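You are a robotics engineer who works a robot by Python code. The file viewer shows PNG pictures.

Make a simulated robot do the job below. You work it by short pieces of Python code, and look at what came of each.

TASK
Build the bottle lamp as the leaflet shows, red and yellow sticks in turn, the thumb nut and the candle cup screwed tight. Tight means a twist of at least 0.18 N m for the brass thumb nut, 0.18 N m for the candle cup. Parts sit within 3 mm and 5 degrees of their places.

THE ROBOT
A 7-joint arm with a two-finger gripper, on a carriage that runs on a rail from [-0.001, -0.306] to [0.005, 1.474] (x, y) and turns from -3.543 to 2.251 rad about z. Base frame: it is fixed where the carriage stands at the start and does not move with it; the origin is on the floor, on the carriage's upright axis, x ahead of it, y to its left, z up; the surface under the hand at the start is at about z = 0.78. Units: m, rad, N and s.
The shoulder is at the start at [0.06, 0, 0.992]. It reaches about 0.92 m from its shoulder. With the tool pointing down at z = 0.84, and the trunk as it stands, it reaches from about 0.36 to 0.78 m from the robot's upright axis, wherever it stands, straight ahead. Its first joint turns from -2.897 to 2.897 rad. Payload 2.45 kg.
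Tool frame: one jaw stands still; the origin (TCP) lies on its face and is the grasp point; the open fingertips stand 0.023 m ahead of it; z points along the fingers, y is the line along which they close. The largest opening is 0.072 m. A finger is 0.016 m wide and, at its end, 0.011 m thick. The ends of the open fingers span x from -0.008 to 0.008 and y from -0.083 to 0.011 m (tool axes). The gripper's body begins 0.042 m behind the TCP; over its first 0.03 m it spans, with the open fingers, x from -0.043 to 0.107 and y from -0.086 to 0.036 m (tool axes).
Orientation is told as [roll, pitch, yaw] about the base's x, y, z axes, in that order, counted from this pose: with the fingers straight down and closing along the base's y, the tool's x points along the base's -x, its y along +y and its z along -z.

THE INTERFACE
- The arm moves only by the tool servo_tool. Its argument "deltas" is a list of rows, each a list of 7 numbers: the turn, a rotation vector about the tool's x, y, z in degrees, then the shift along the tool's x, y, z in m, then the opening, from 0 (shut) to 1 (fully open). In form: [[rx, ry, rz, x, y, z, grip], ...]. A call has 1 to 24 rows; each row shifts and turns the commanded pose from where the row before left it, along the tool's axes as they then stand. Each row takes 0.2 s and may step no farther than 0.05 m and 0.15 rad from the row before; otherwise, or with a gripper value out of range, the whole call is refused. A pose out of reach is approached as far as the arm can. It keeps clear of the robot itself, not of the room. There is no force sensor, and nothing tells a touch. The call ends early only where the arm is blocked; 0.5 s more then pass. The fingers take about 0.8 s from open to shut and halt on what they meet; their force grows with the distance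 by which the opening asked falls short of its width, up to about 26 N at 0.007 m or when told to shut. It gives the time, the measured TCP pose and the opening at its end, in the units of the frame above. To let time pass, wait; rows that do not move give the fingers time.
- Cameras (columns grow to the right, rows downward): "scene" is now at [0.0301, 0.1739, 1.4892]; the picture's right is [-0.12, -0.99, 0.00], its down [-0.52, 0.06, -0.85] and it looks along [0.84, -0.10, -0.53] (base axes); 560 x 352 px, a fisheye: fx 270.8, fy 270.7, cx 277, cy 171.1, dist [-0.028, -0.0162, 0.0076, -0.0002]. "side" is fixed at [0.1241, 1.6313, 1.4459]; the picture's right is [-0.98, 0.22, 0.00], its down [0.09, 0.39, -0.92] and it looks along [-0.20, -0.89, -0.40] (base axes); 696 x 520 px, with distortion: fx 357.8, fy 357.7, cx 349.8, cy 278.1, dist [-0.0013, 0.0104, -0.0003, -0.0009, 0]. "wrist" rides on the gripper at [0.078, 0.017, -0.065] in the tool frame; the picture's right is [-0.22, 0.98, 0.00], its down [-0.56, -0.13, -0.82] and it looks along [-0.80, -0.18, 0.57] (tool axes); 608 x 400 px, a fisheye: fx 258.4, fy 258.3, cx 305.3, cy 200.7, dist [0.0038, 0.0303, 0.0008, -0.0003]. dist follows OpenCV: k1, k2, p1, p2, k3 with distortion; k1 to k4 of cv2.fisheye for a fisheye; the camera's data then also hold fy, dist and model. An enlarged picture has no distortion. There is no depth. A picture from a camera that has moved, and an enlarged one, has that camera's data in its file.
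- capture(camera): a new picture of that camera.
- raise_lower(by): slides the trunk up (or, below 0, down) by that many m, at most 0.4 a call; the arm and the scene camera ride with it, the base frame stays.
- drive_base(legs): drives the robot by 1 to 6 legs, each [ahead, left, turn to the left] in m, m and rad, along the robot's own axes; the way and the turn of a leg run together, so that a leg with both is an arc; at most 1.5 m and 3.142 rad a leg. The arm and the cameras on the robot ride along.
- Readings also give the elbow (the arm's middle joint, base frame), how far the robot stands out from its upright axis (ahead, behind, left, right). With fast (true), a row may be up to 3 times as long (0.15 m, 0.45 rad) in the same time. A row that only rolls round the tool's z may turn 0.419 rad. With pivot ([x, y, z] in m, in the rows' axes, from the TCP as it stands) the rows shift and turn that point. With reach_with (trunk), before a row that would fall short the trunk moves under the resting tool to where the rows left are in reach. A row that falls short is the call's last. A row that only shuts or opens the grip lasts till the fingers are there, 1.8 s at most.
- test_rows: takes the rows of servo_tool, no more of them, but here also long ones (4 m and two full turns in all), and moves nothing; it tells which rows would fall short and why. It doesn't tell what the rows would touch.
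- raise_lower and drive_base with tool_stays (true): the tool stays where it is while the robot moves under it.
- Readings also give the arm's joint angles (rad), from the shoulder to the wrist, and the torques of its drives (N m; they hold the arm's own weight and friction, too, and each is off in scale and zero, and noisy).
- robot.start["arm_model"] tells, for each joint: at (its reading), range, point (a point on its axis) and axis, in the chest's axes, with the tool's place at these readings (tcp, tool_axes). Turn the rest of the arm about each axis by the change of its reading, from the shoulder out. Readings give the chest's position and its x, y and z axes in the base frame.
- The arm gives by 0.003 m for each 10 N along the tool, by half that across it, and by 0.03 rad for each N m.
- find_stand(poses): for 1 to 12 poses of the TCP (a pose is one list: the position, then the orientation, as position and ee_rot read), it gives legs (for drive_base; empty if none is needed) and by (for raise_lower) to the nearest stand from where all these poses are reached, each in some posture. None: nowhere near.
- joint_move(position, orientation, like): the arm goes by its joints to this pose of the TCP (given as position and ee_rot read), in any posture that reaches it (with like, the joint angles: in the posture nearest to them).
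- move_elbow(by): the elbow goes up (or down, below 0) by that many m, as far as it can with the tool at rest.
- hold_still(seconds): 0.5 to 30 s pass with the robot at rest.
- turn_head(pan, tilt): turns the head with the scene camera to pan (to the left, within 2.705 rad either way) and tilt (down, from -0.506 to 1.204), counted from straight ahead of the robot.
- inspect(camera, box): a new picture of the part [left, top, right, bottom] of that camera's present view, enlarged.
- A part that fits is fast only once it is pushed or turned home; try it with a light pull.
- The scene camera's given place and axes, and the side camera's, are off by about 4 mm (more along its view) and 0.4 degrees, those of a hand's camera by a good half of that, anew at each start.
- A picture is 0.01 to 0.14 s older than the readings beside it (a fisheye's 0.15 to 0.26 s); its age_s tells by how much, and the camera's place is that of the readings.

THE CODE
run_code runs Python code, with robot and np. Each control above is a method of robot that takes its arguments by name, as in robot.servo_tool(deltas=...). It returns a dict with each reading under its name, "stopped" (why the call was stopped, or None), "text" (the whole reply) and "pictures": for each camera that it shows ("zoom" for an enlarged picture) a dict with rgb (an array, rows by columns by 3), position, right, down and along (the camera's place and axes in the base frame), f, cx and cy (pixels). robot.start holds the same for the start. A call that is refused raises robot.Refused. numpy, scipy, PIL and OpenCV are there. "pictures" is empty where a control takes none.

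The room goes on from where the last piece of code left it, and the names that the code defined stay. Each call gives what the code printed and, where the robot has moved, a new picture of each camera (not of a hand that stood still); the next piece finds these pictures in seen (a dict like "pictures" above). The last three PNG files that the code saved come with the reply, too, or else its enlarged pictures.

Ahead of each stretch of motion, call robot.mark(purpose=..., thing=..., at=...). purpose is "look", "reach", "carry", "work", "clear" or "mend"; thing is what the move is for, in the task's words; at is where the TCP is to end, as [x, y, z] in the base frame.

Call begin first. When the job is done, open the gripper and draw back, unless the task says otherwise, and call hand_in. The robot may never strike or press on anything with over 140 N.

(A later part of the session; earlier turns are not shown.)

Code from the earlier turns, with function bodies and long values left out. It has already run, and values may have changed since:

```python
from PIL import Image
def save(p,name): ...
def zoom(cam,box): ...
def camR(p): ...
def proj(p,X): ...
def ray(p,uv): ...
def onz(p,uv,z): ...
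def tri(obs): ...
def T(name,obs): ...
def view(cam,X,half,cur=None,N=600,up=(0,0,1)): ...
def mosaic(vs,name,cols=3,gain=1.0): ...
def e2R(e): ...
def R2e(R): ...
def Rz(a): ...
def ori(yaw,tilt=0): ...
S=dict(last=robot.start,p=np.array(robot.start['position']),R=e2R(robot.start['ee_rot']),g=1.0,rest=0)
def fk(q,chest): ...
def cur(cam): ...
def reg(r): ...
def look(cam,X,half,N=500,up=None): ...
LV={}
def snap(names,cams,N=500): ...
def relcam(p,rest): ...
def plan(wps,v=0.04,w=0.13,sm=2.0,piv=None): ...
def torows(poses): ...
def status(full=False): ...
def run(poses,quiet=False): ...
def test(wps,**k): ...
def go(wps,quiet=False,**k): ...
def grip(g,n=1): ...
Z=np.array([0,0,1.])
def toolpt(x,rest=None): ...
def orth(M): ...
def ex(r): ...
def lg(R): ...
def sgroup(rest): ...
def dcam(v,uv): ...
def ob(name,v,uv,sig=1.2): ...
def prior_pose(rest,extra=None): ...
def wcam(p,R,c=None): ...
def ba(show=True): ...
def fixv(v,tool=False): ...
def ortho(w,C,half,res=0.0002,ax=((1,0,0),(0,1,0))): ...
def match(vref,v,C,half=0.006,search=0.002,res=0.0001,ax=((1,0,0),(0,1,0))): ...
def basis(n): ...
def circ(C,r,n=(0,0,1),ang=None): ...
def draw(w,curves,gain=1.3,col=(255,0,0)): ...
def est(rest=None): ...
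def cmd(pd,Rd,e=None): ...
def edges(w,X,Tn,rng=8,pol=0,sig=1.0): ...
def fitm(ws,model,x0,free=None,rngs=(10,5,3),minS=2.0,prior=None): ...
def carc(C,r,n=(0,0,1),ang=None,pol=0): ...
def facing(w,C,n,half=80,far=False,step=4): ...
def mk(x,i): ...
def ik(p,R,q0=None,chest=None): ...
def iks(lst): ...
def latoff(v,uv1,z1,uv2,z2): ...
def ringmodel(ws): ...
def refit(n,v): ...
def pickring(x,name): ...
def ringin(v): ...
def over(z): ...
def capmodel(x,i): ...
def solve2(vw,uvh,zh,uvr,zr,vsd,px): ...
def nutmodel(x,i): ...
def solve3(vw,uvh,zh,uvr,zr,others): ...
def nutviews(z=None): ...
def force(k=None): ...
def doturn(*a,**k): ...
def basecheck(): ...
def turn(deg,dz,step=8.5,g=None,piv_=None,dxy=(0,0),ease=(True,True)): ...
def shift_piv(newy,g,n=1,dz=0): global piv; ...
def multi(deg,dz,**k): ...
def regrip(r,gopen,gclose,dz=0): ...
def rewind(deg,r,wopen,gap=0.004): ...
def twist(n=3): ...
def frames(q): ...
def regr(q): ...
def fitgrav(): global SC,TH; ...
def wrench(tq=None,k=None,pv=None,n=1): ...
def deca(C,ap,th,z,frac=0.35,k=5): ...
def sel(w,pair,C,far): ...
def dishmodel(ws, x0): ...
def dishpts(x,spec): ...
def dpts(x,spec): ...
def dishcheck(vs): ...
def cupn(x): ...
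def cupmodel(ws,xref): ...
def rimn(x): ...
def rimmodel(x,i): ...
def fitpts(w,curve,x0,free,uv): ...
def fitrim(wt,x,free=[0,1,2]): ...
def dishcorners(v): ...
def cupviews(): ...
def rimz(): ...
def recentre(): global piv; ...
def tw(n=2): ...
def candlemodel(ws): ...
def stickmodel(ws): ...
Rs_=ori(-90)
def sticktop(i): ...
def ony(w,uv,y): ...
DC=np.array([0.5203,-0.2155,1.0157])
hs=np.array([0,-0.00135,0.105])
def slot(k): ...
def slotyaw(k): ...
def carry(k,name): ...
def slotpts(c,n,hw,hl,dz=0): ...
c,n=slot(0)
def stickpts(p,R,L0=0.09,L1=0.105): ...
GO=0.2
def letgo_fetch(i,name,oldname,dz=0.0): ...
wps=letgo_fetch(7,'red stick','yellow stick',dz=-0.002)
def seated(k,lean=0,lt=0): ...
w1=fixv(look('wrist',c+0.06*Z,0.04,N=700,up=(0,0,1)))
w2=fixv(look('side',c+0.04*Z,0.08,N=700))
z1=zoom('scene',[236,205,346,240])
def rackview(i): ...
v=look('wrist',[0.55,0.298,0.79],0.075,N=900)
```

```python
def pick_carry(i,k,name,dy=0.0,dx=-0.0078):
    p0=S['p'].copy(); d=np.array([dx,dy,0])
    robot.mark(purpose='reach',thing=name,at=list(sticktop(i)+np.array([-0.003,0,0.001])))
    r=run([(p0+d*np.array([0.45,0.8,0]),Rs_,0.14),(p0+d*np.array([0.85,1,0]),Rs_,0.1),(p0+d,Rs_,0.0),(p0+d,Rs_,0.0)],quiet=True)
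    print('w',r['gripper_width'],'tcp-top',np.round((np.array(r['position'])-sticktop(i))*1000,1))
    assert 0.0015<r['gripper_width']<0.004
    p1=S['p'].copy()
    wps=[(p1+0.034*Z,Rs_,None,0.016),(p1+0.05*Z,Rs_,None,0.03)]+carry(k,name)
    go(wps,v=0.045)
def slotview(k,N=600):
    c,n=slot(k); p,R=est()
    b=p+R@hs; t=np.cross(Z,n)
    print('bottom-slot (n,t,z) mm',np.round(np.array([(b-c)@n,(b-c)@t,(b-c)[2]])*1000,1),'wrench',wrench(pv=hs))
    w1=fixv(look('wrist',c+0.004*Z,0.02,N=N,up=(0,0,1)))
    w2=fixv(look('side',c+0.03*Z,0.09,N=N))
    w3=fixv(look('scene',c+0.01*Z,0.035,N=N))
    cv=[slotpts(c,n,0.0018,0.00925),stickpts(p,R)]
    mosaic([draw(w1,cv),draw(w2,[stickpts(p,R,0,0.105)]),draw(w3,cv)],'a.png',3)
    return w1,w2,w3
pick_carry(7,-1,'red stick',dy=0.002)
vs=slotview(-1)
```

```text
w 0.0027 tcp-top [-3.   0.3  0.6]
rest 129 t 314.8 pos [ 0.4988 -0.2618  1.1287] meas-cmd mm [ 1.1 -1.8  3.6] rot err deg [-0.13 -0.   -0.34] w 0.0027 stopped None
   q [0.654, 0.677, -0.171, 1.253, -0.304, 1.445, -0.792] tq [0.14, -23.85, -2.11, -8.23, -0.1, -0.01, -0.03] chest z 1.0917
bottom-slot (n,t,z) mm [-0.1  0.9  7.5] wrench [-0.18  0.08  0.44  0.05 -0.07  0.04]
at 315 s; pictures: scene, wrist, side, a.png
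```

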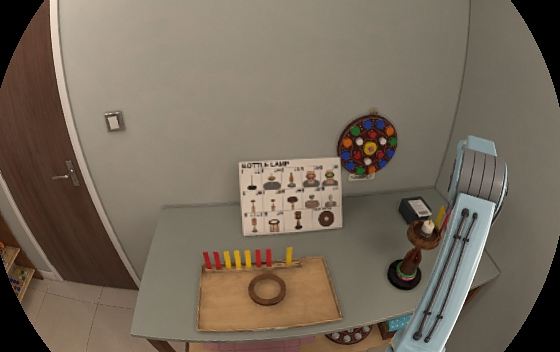

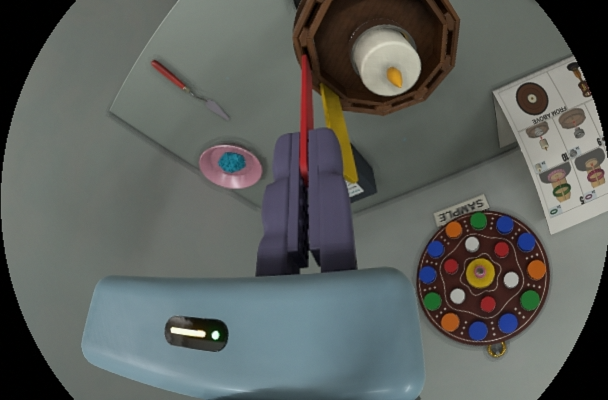

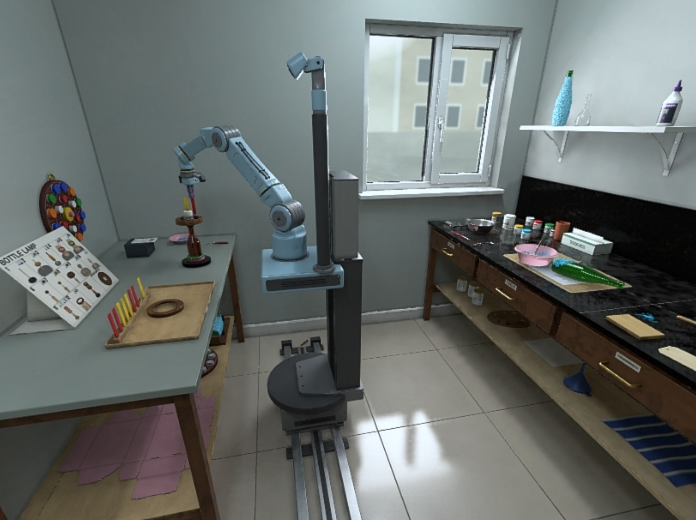

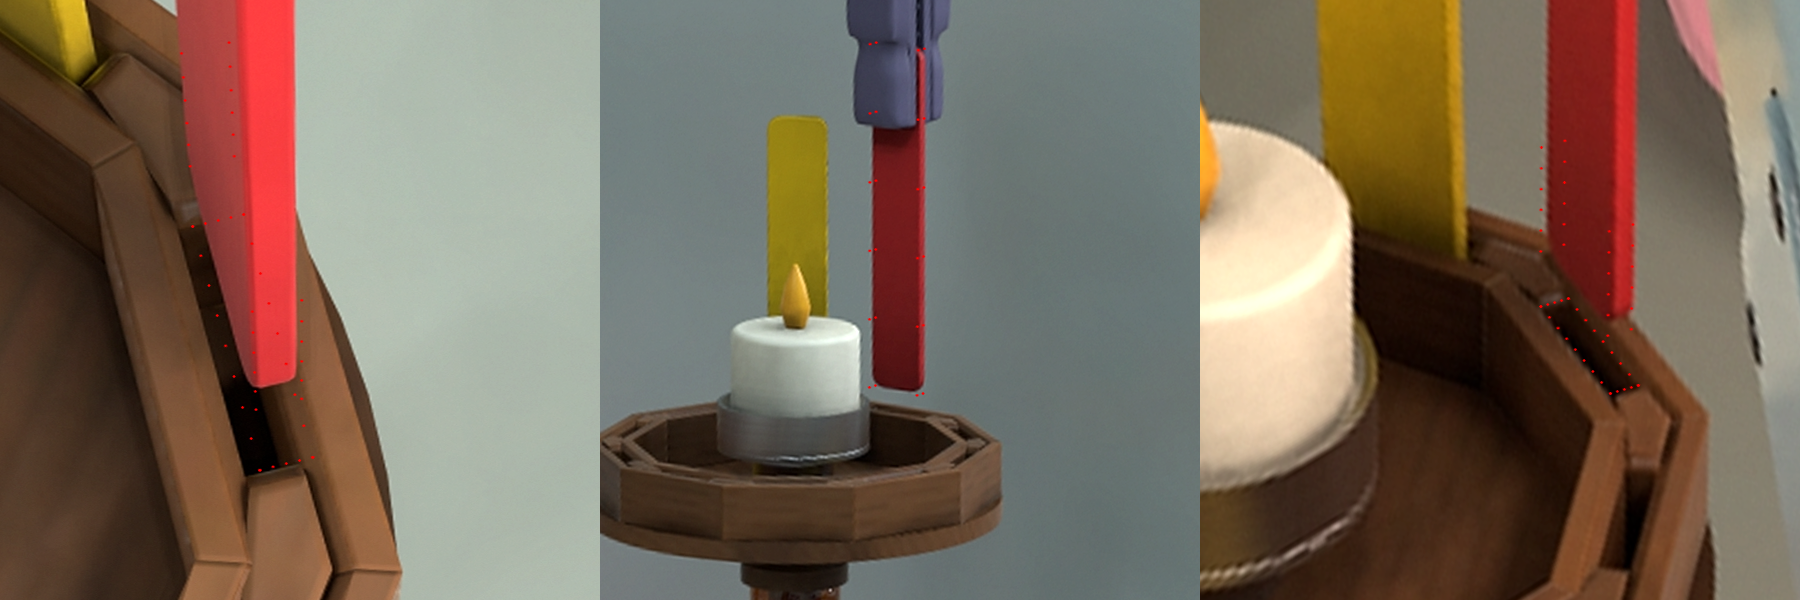

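```python
def insert(k,name,dn=0,dt=0,zb=None):
    c,n=slot(k); t=np.cross(Z,n); p,R=est(); h=(p+R@hs-c)[2]
    robot.mark(purpose='carry',thing=name,at=list(c-0.0152*Z-S['R']@hs))
    p0=S['p']+dn*n+dt*t
    go([(p0-0.5*h*Z,S['R'],None),(p0-(h+0.0065)*Z,S['R'],None)],v=0.007,sm=0.8,quiet=True)
    W=wrench(pv=hs); p,R=est(); b=p+R@hs-c
    print('mouth: bottom (n,t,z)',np.round(np.array([b@n,b@t,b[2]])*1000,1),W)
    if abs(W[2])>3.5 or np.hypot(W[0],W[1])>2.5: print('RESISTANCE'); return False
    go([(p0-(h+0.0152+0.0016)*Z,S['R'],None)],v=0.006,sm=0.6,quiet=True)
    W=wrench(pv=hs); p,R=est(); b=p+R@hs-c
    print('floor: bottom (n,t,z)',np.round(np.array([b@n,b@t,b[2]])*1000,1),W); status()
    return True
def slotview(k,N=600):
    c,n=slot(k); p,R=est()
    b=p+R@hs; t=np.cross(Z,n)
    print('bottom-slot (n,t,z) mm',np.round(np.array([(b-c)@n,(b-c)@t,(b-c)[2]])*1000,1),'wrench',wrench(pv=hs))
    w1=fixv(look('wrist',c+0.004*Z,0.02,N=N,up=(0,0,1)))
    w2=fixv(look('side',c+0.04*Z,0.075,N=N))
    w3=fixv(look('scene',c+0.01*Z,0.035,N=N))
    cv=[slotpts(c,n,0.0018,0.00925),stickpts(p,R)]; col=(0,255,255)
    mosaic([draw(w1,cv,col=col),draw(w2,[stickpts(p,R,0,0.105),cv[0]],col=col),draw(w3,cv,col=col)],'a.png',3)
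    return w1,w2,w3
ok=insert(-1,'red stick',dn=-0.0007,dt=-0.001)
vs=slotview(-1)
```

```text
mouth: bottom (n,t,z) [ 0.5 -0.5 -6. ] [ 0.35 -0.03 -0.19 -0.14 -0.04 -0.1 ]
floor: bottom (n,t,z) [  0.4  -1.8 -15. ] [-0.11 -0.01 -4.39 -0.03 -0.04 -0.02]
rest 131 t 316.8 pos [ 0.4964 -0.2604  1.1056] meas-cmd mm [-0.7 -1.4  4.8] rot err deg [-0.28 -0.06 -0.34] w 0.0027 stopped None
   q [0.654, 0.689, -0.168, 1.302, -0.272, 1.367, -0.766] tq [0.11, -21.09, -2.21, -6.64, -0.14, -0.06, 0.03] chest z 1.0918
bottom-slot (n,t,z) mm [  0.4  -1.8 -15. ] wrench [-0.11 -0.01 -4.39 -0.03 -0.04 -0.02]
at 317 s; pictures: scene, wrist, side, a.png
```

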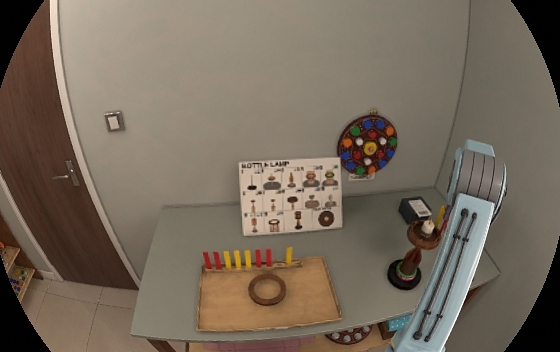

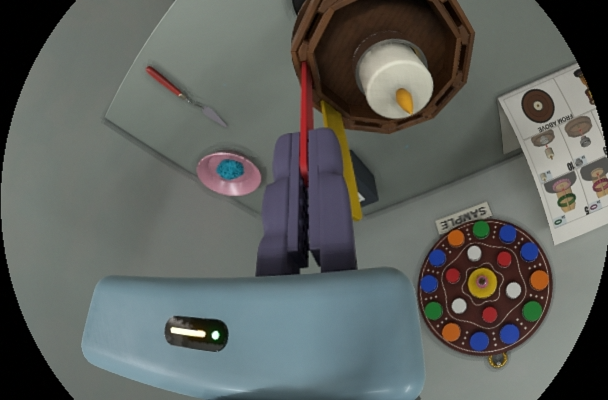

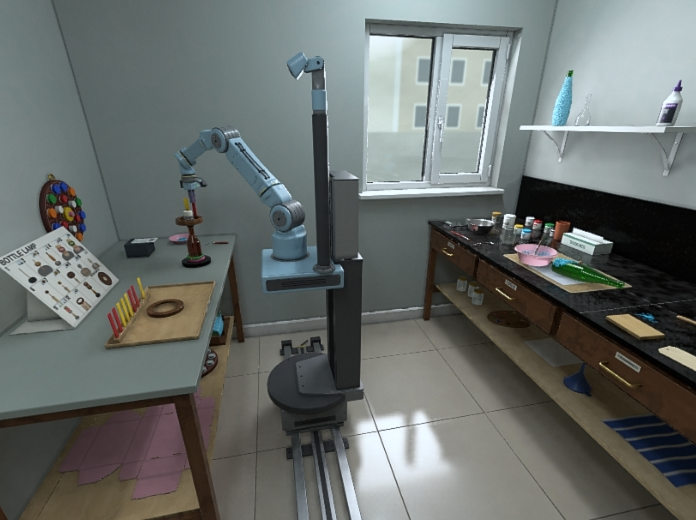

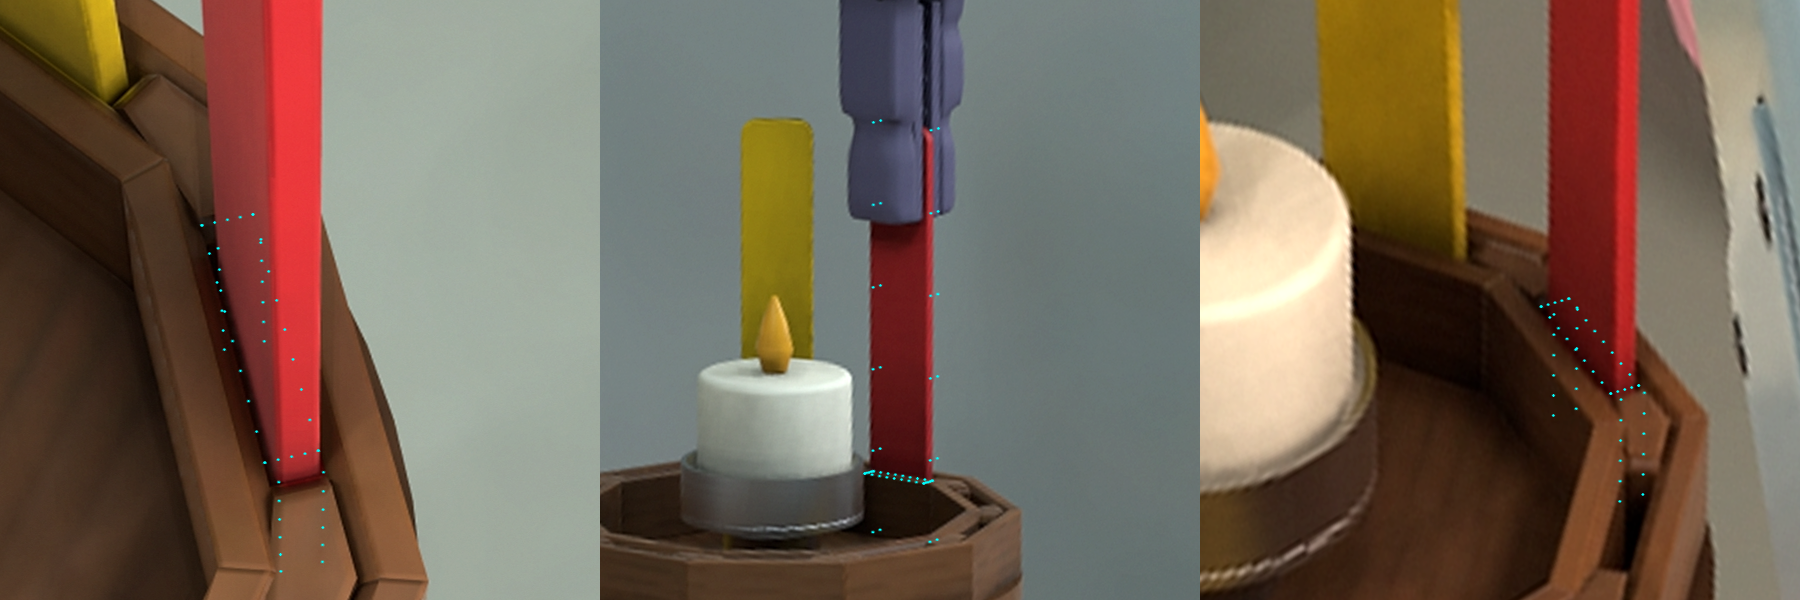

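```python
OFFR=np.array([0.0024,-0.0018,0.0038])
def letgo_fetch(i,name,oldname):
    "open, rise, and go down over rack stick i"
    p0=S['p'].copy(); R0_=S['R']; ty=R0_[:,1]
    robot.mark(purpose='clear',thing=oldname,at=list(p0+0.003*ty+0.044*Z))
    rows=[(p0+0.0003*ty+0.0005*Z,R0_,0.1),(p0+0.0022*ty+0.001*Z,R0_,0.17),(p0+0.003*ty+0.008*Z,R0_,GO),(p0+0.003*ty+0.024*Z,R0_,GO),(p0+0.003*ty+0.044*Z,R0_,GO)]
    run(rows,quiet=True)
    if i is None: return
    pt=sticktop(i)+np.array([0.0045,0,0.001]); pc=pt-OFFR
    robot.mark(purpose='reach',thing=name,at=list(pt))
    y0=np.degrees(np.arctan2(-R0_[0,1],R0_[1,1])); y0=(y0+90+180)%360-180-90
    wps=[(np.array([S['p'][0]*0.6+0.4*0.62,-0.09,S['p'][2]+0.006]),ori(y0+(-90-y0)*0.3),None),(pc+np.array([-0.003,-0.02,0.095]),Rs_,None),(pc+0.04*Z,Rs_,None,0.03),(pc,Rs_,None,0.015)]
    go(wps,v=0.045)
def lampview():
    return [fixv(look(cam,DC+0.04*Z,0.085,N=500)) for cam in('side','scene')]
def rackview(i):
    st=sticktop(i); p,R=est()
    w1=fixv(look('wrist',st-0.012*Z,0.025,N=500,up=(0,0,1)))
    u=np.linspace(0,0.04,6)[:,None]; ax=np.array([-np.sin(np.radians(2.6)),0,-1])
    pts=np.vstack([st+np.array([sx,sy,0])+u*ax for sx in(-0.0015,0.0015) for sy in(-0.009,0.009)])
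    print('tcp - sticktop mm',np.round((p-st)*1000,1))
    mosaic([draw(w1,[pts],col=(0,255,255))]+[draw(w,[]) for w in lampview()],'a.png',3)
    try: LV['ring','wrist',S['rest']]=look('wrist',[0.55,0.298,0.79],0.075,N=900)
    except Exception as e: print(e)
letgo_fetch(6,'red stick','red stick')
rackview(6)
```

```text
rest 133 t 322.7 pos [0.6543 0.2796 0.8913] meas-cmd mm [ 1.7 -3.7  4.7] rot err deg [ 0.23  0.06 -0.13] w 0.014 stopped None
   q [-0.408, 1.016, -0.332, 1.401, 0.161, 0.923, 1.264] tq [0.09, -25.93, -3.64, -6.14, 0.11, 0.04, 0.09] chest z 1.0917
tcp - sticktop mm [ 4.  -1.7  1.5]
at 323 s; pictures: scene, wrist, side, a.png
```

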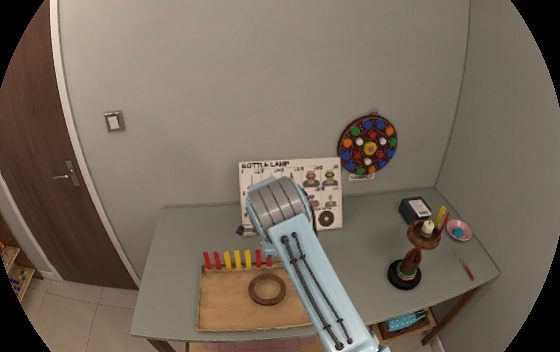

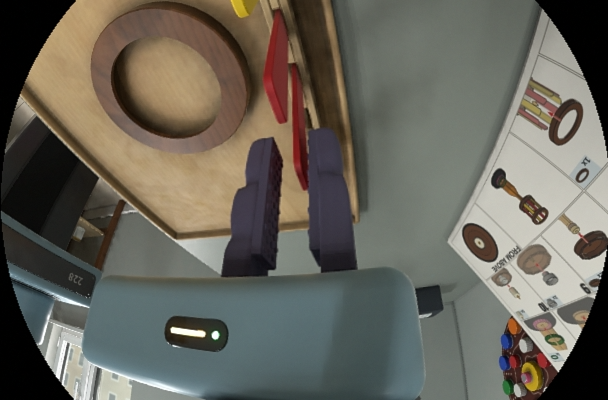

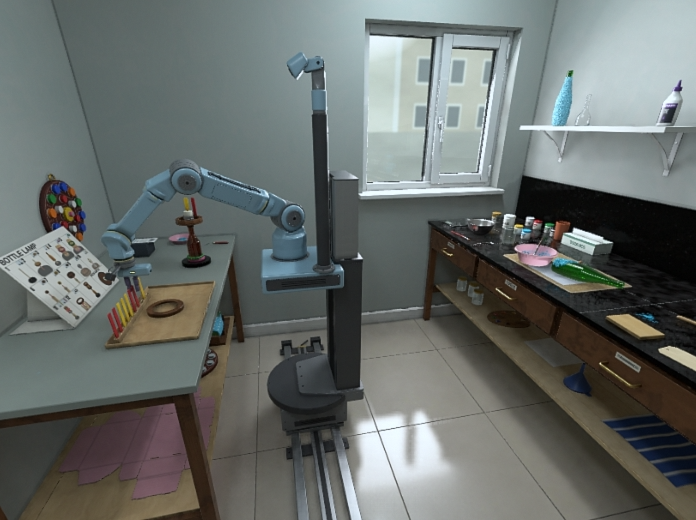

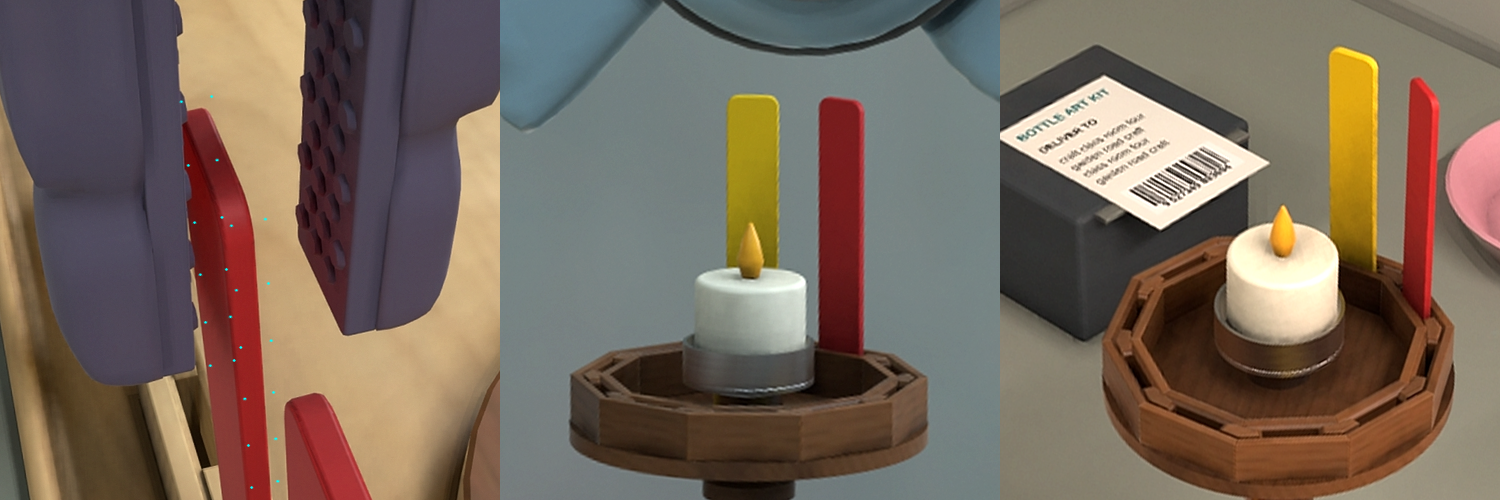

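```python
pick_carry(6,1,'red stick',dy=0.0012,dx=-0.0065)
vs=slotview(1)
```

```text
w 0.003 tcp-top [-3.5  1.6  0.7]
rest 135 t 328.2 pos [ 0.5593 -0.2536  1.1279] meas-cmd mm [ 1.1 -2.6  2.8] rot err deg [ 0.16  0.   -0.4 ] w 0.003 stopped None
   q [0.417, 0.85, -0.592, 1.019, -0.058, 1.66, 0.913] tq [-0.73, -24.62, -4.34, -7.45, 0.09, 0.18, 0.02] chest z 1.0917
bottom-slot (n,t,z) mm [ 0.3 -0.5  8.2] wrench [ 0.83  0.62 -0.88 -0.14  0.15 -0.01]
at 328 s; pictures: scene, wrist, side, a.png
```

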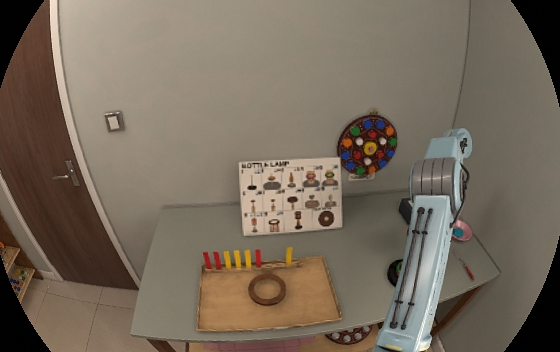

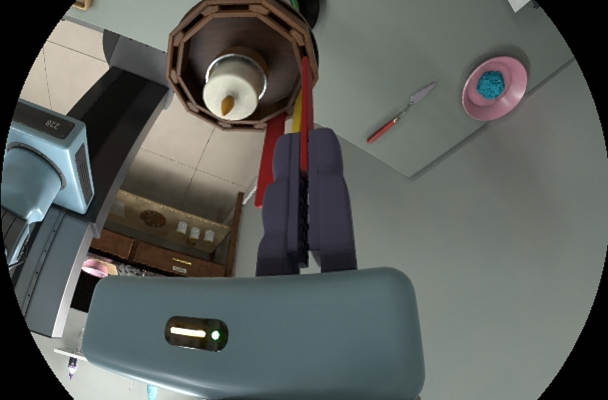

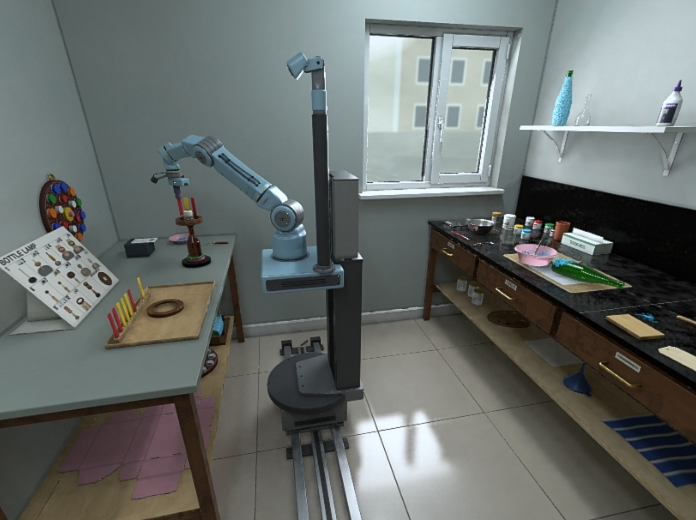

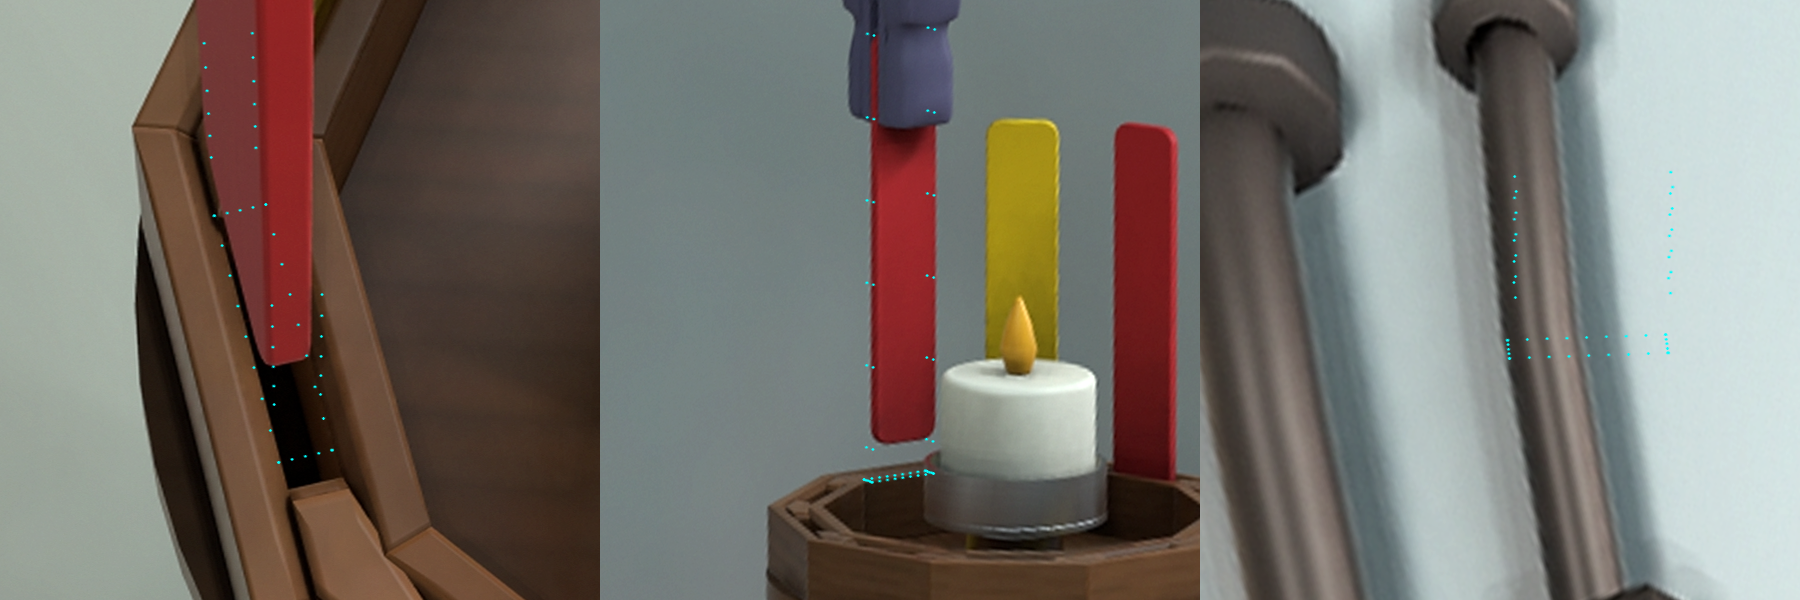

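```python
c,n=slot(1); t=np.cross(Z,n); p,R=est()
def dishcv():
    cv=[]
    for k in range(10):
        cc,nn=slot(k); tt=np.cross(Z,nn); u=np.linspace(-1,1,15)[:,None]
        for ap in(0.058,0.0457): cv.append(DC+ap*nn+u*ap*np.tan(np.radians(18))*tt)
        cv.append(slotpts(cc,nn,0.0018,0.00925))
    return cv
w1=fixv(look('wrist',DC,0.07,N=900,up=(0,0,1)))
w2=fixv(look('side',DC+0.01*Z,0.07,N=900))
mosaic([draw(w1,dishcv()+[stickpts(p,R)],col=(0,255,255),gain=1.6),draw(w2,dishcv()+[stickpts(p,R)],col=(0,255,255),gain=1.6)],'a.png',2)
```

```text
at 328 s; pictures: a.png
```

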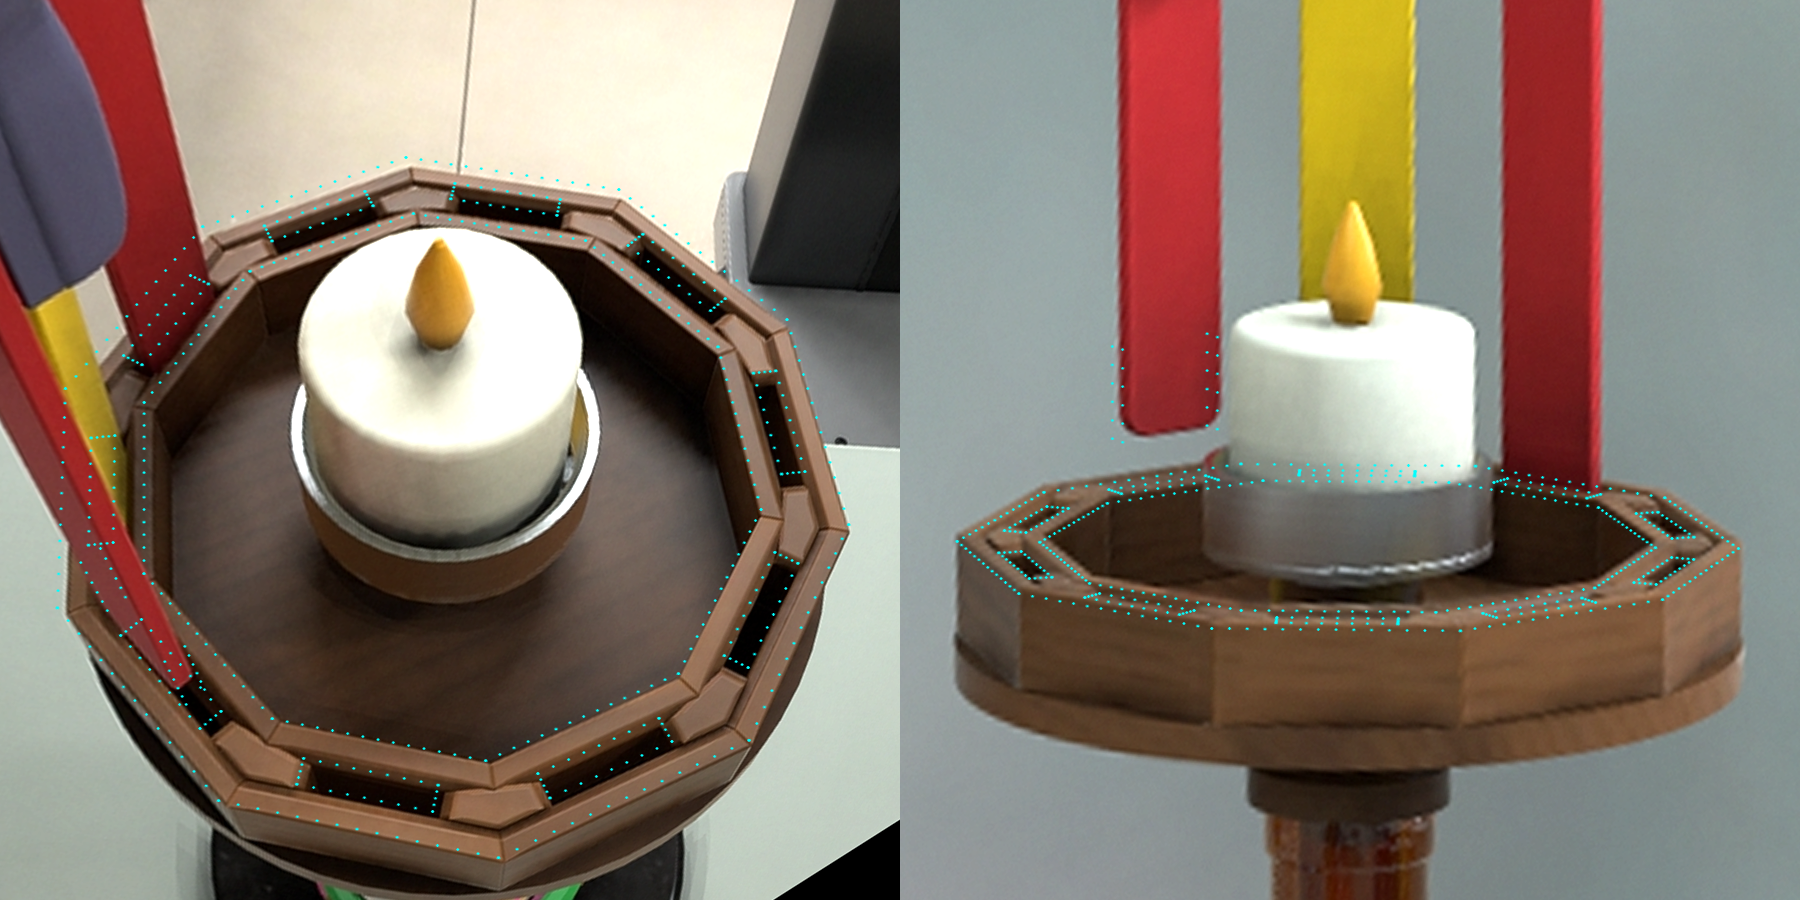

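```python
def insert(k,name,dn=0,dt=0,dh=0):
    c,n=slot(k); t=np.cross(Z,n); p,R=est(); h=(p+R@hs-c)[2]+dh
    robot.mark(purpose='carry',thing=name,at=list(c-0.0152*Z-S['R']@hs))
    p0=S['p']+dn*n+dt*t
    go([(p0-0.5*h*Z,S['R'],None),(p0-(h+0.0065)*Z,S['R'],None)],v=0.007,sm=0.8,quiet=True)
    W=wrench(pv=hs); p,R=est(); b=p+R@hs-c
    print('mouth: bottom (n,t,z)',np.round(np.array([b@n,b@t,b[2]])*1000,1),W)
    if abs(W[2])>3.5 or np.hypot(W[0],W[1])>2.5: print('RESISTANCE'); return False
    go([(p0-(h+0.0152+0.0016)*Z,S['R'],None)],v=0.006,sm=0.6,quiet=True)
    W=wrench(pv=hs); p,R=est(); b=p+R@hs-c
    print('floor: bottom (n,t,z)',np.round(np.array([b@n,b@t,b[2]])*1000,1),W); status()
    return True
ok=insert(1,'red stick',dn=-0.0004,dt=0.0025,dh=0.0005)
vs=slotview(1)
```

```text
mouth: bottom (n,t,z) [-0.2  2.5 -7.6] [-0.23  0.41 -0.79  0.06 -0.22 -0.05]
floor: bottom (n,t,z) [ -0.9   2.1 -15.1] [ 0.55  0.88 -5.14 -0.21  0.01 -0.04]
rest 137 t 330.2 pos [ 0.5597 -0.2498  1.1054] meas-cmd mm [ 0.1 -0.9  5.8] rot err deg [ 0.08 -0.08 -0.23] w 0.0032 stopped None
   q [0.407, 0.864, -0.588, 1.066, -0.017, 1.585, 0.934] tq [-0.75, -22.57, -3.66, -5.89, 0.16, 0.15, 0.05] chest z 1.0918
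bottom-slot (n,t,z) mm [ -0.9   2.1 -15.1] wrench [ 0.55  0.88 -5.14 -0.21  0.01 -0.04]
at 330 s; pictures: scene, wrist, side, a.png
```

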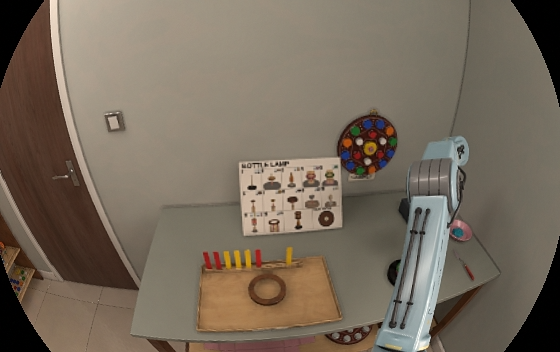

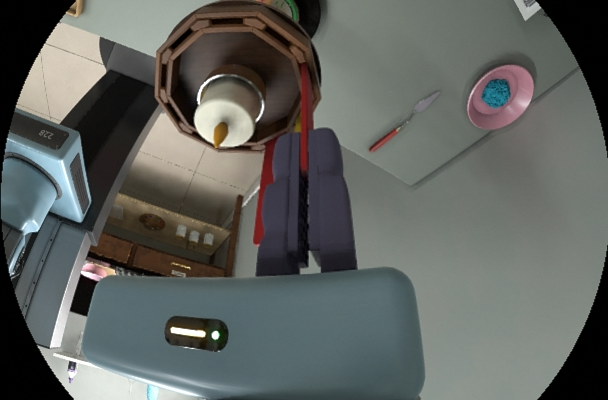

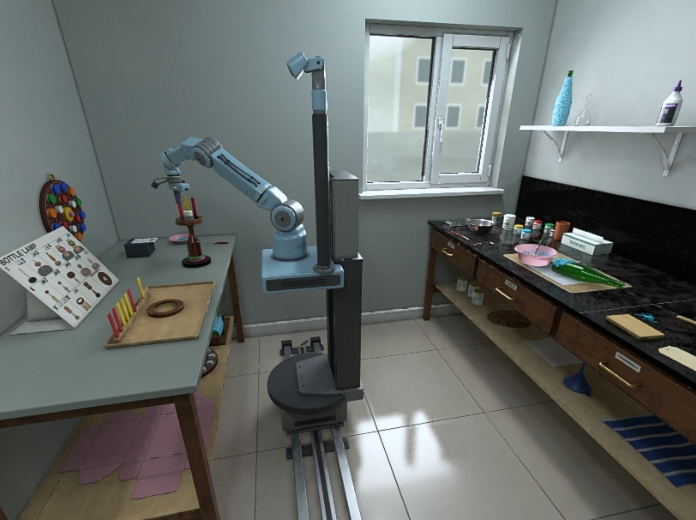

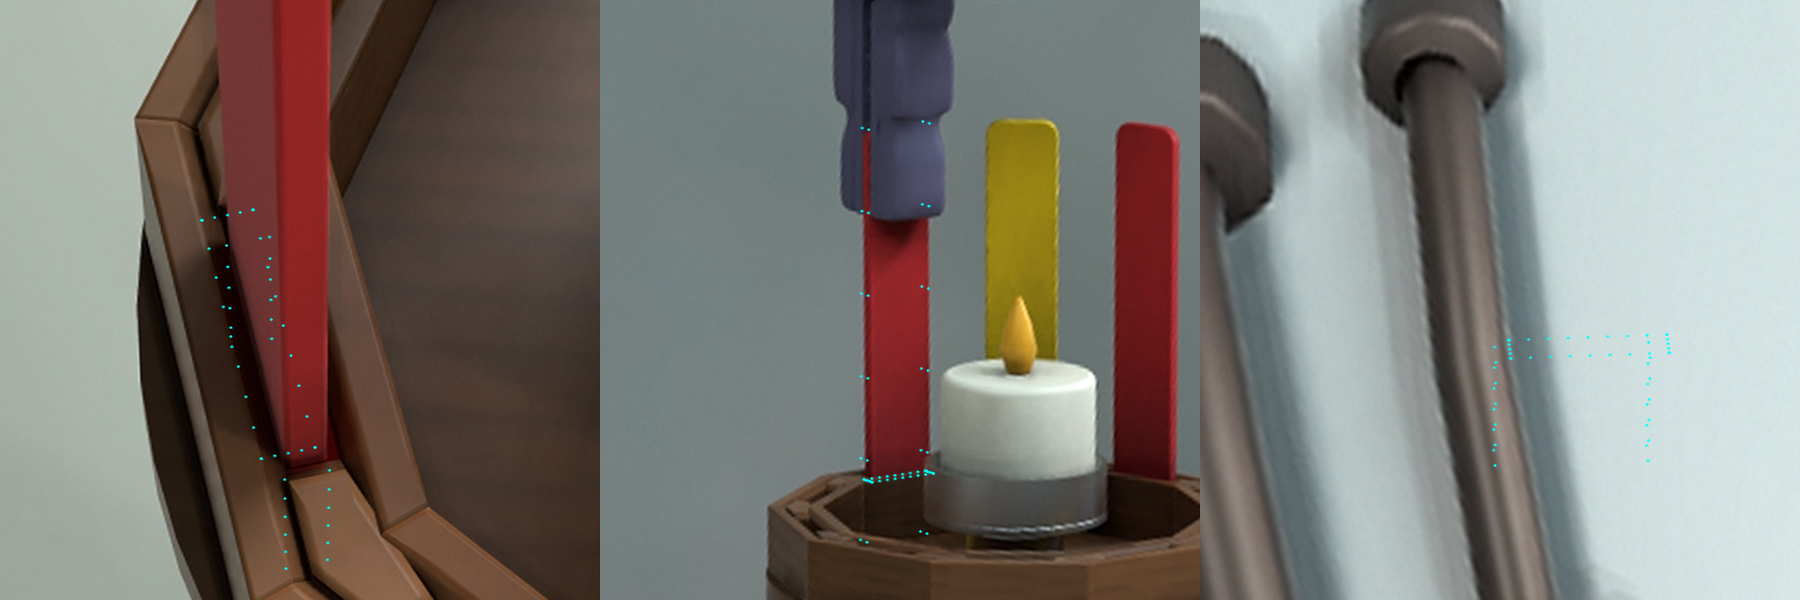

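```python
OFFR=np.array([0.0014,-0.0014,0.0042])
letgo_fetch(8,'yellow stick','red stick')
rackview(8)
```

```text
rest 139 t 335.7 pos [0.6557 0.2077 0.8904] meas-cmd mm [ 2.1 -3.1  4.2] rot err deg [-0.11  0.   -0.13] w 0.0141 stopped None
   q [-0.298, 1.0, -0.335, 1.452, 0.178, 0.887, 1.147] tq [0.32, -26.22, -3.23, -5.57, 0.09, 0.02, 0.01] chest z 1.0917
tcp - sticktop mm [ 5.7 -1.7  0.3]
at 336 s; pictures: scene, wrist, side, a.png
```

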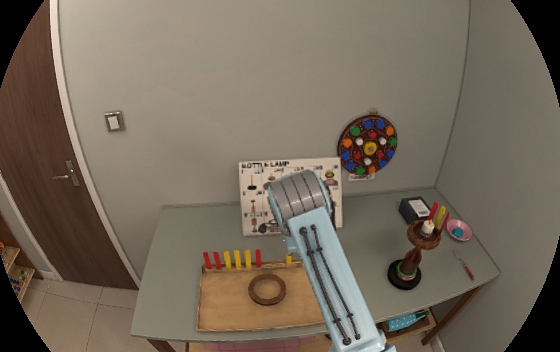

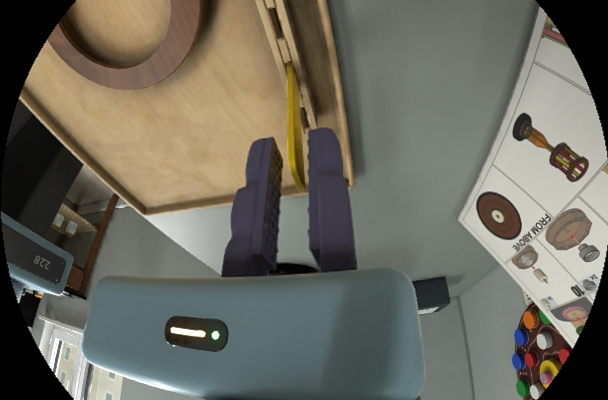

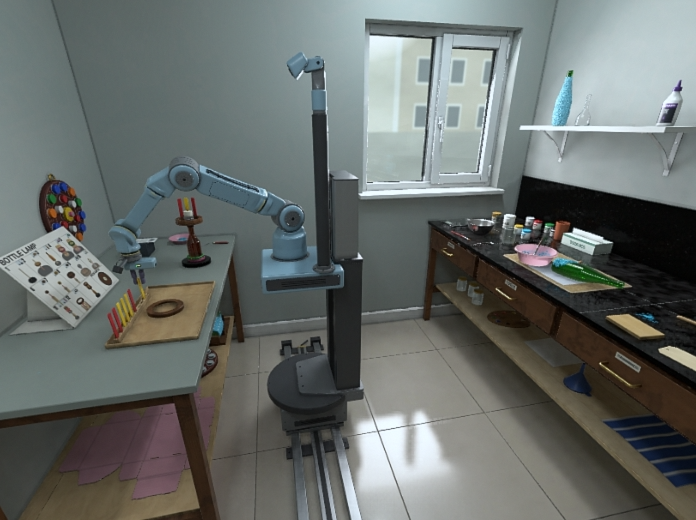

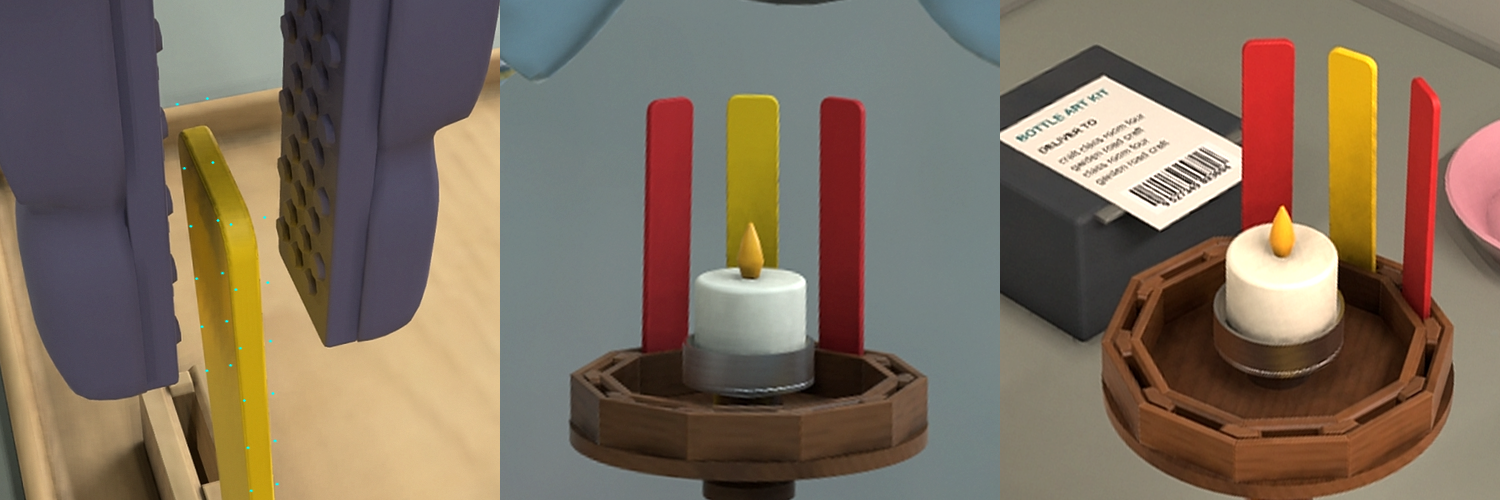

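```python
pick_carry(8,-2,'yellow stick',dy=0.0,dx=-0.008)
vs=slotview(-2)
```

```text
w 0.003 tcp-top [-2.6 -1.3 -0.4]
rest 141 t 341.0 pos [ 0.4773 -0.2378  1.1284] meas-cmd mm [2.3 0.7 3.3] rot err deg [-0.05 -0.03 -0.26] w 0.003 stopped None
   q [0.536, 0.609, -0.346, 1.41, -0.176, 1.368, -0.22] tq [-0.25, -20.99, -2.81, -7.43, -0.03, -0.09, 0.02] chest z 1.0917
bottom-slot (n,t,z) mm [-1.5 -0.6  8.1] wrench [ 0.57  0.07 -1.8  -0.1  -0.03 -0.01]
at 341 s; pictures: scene, wrist, side, a.png
```

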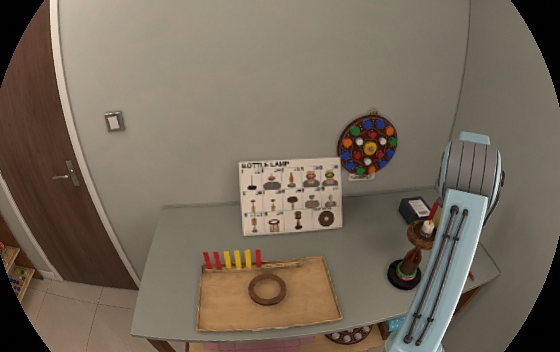

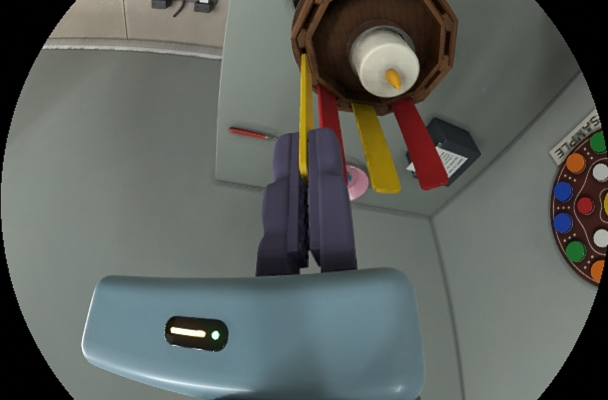

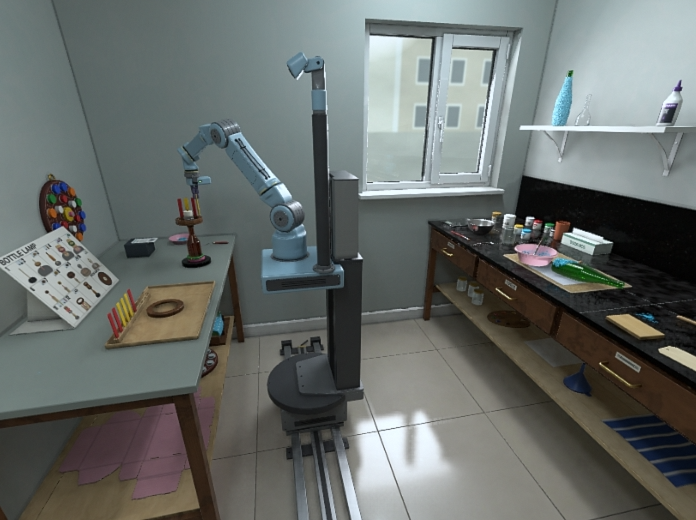

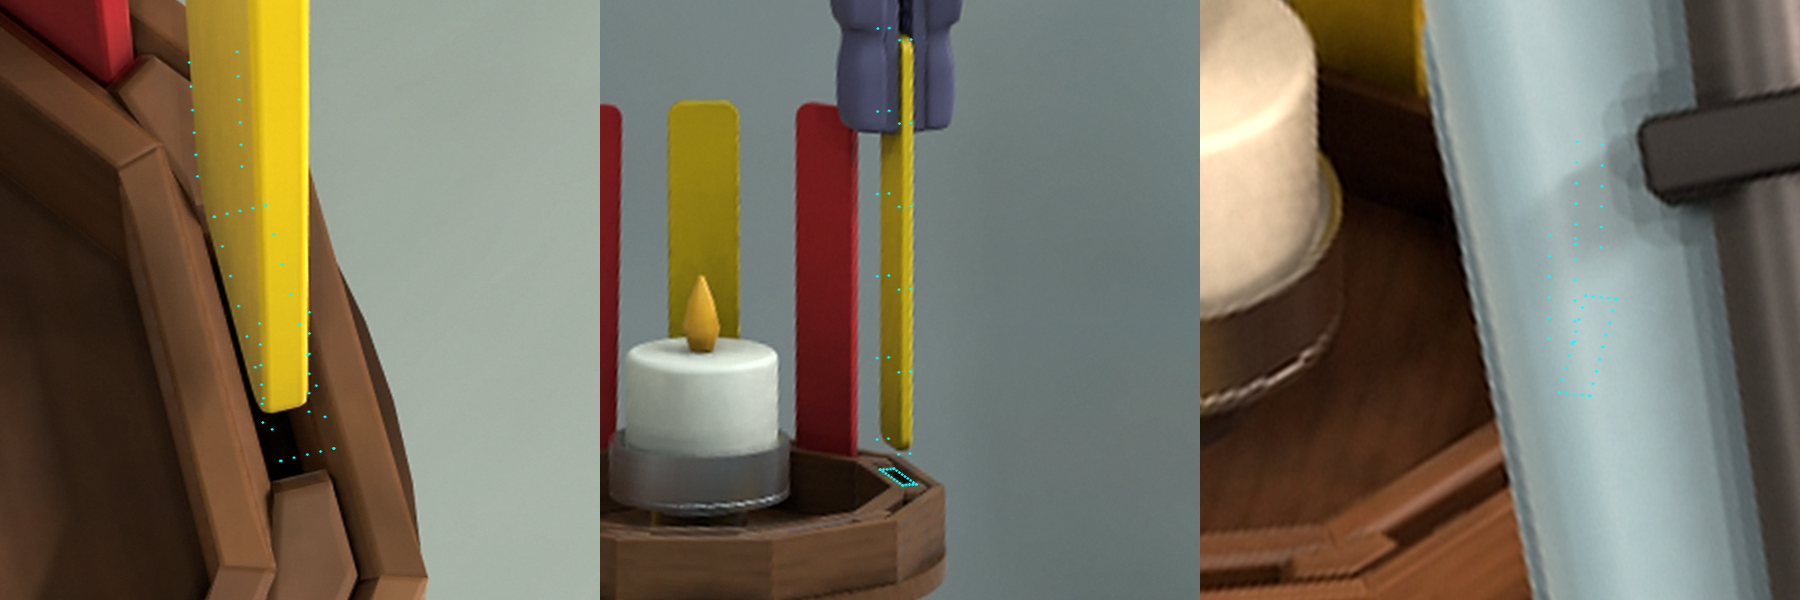

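```python
ok=insert(-2,'yellow stick',dn=0.0007,dt=0.0,dh=0.0)
vs=slotview(-2)
```

```text
mouth: bottom (n,t,z) [ 1.4 -0.2 -7.8] [ 0.61  0.01 -1.26 -0.12  0.03 -0.08]
floor: bottom (n,t,z) [  0.2   1.  -15.3] [ 0.1   0.15 -4.8  -0.11 -0.11 -0.04]
rest 143 t 342.6 pos [ 0.4759 -0.2409  1.1049] meas-cmd mm [ 1.5 -2.1  4.7] rot err deg [-0.05 -0.03 -0.26] w 0.003 stopped None
   q [0.541, 0.63, -0.34, 1.447, -0.141, 1.299, -0.206] tq [0.02, -19.71, -2.53, -6.22, -0.03, -0.06, 0.05] chest z 1.0917
bottom-slot (n,t,z) mm [  0.2   1.  -15.3] wrench [ 0.1   0.15 -4.8  -0.11 -0.11 -0.04]
at 343 s; pictures: scene, wrist, side, a.png
```

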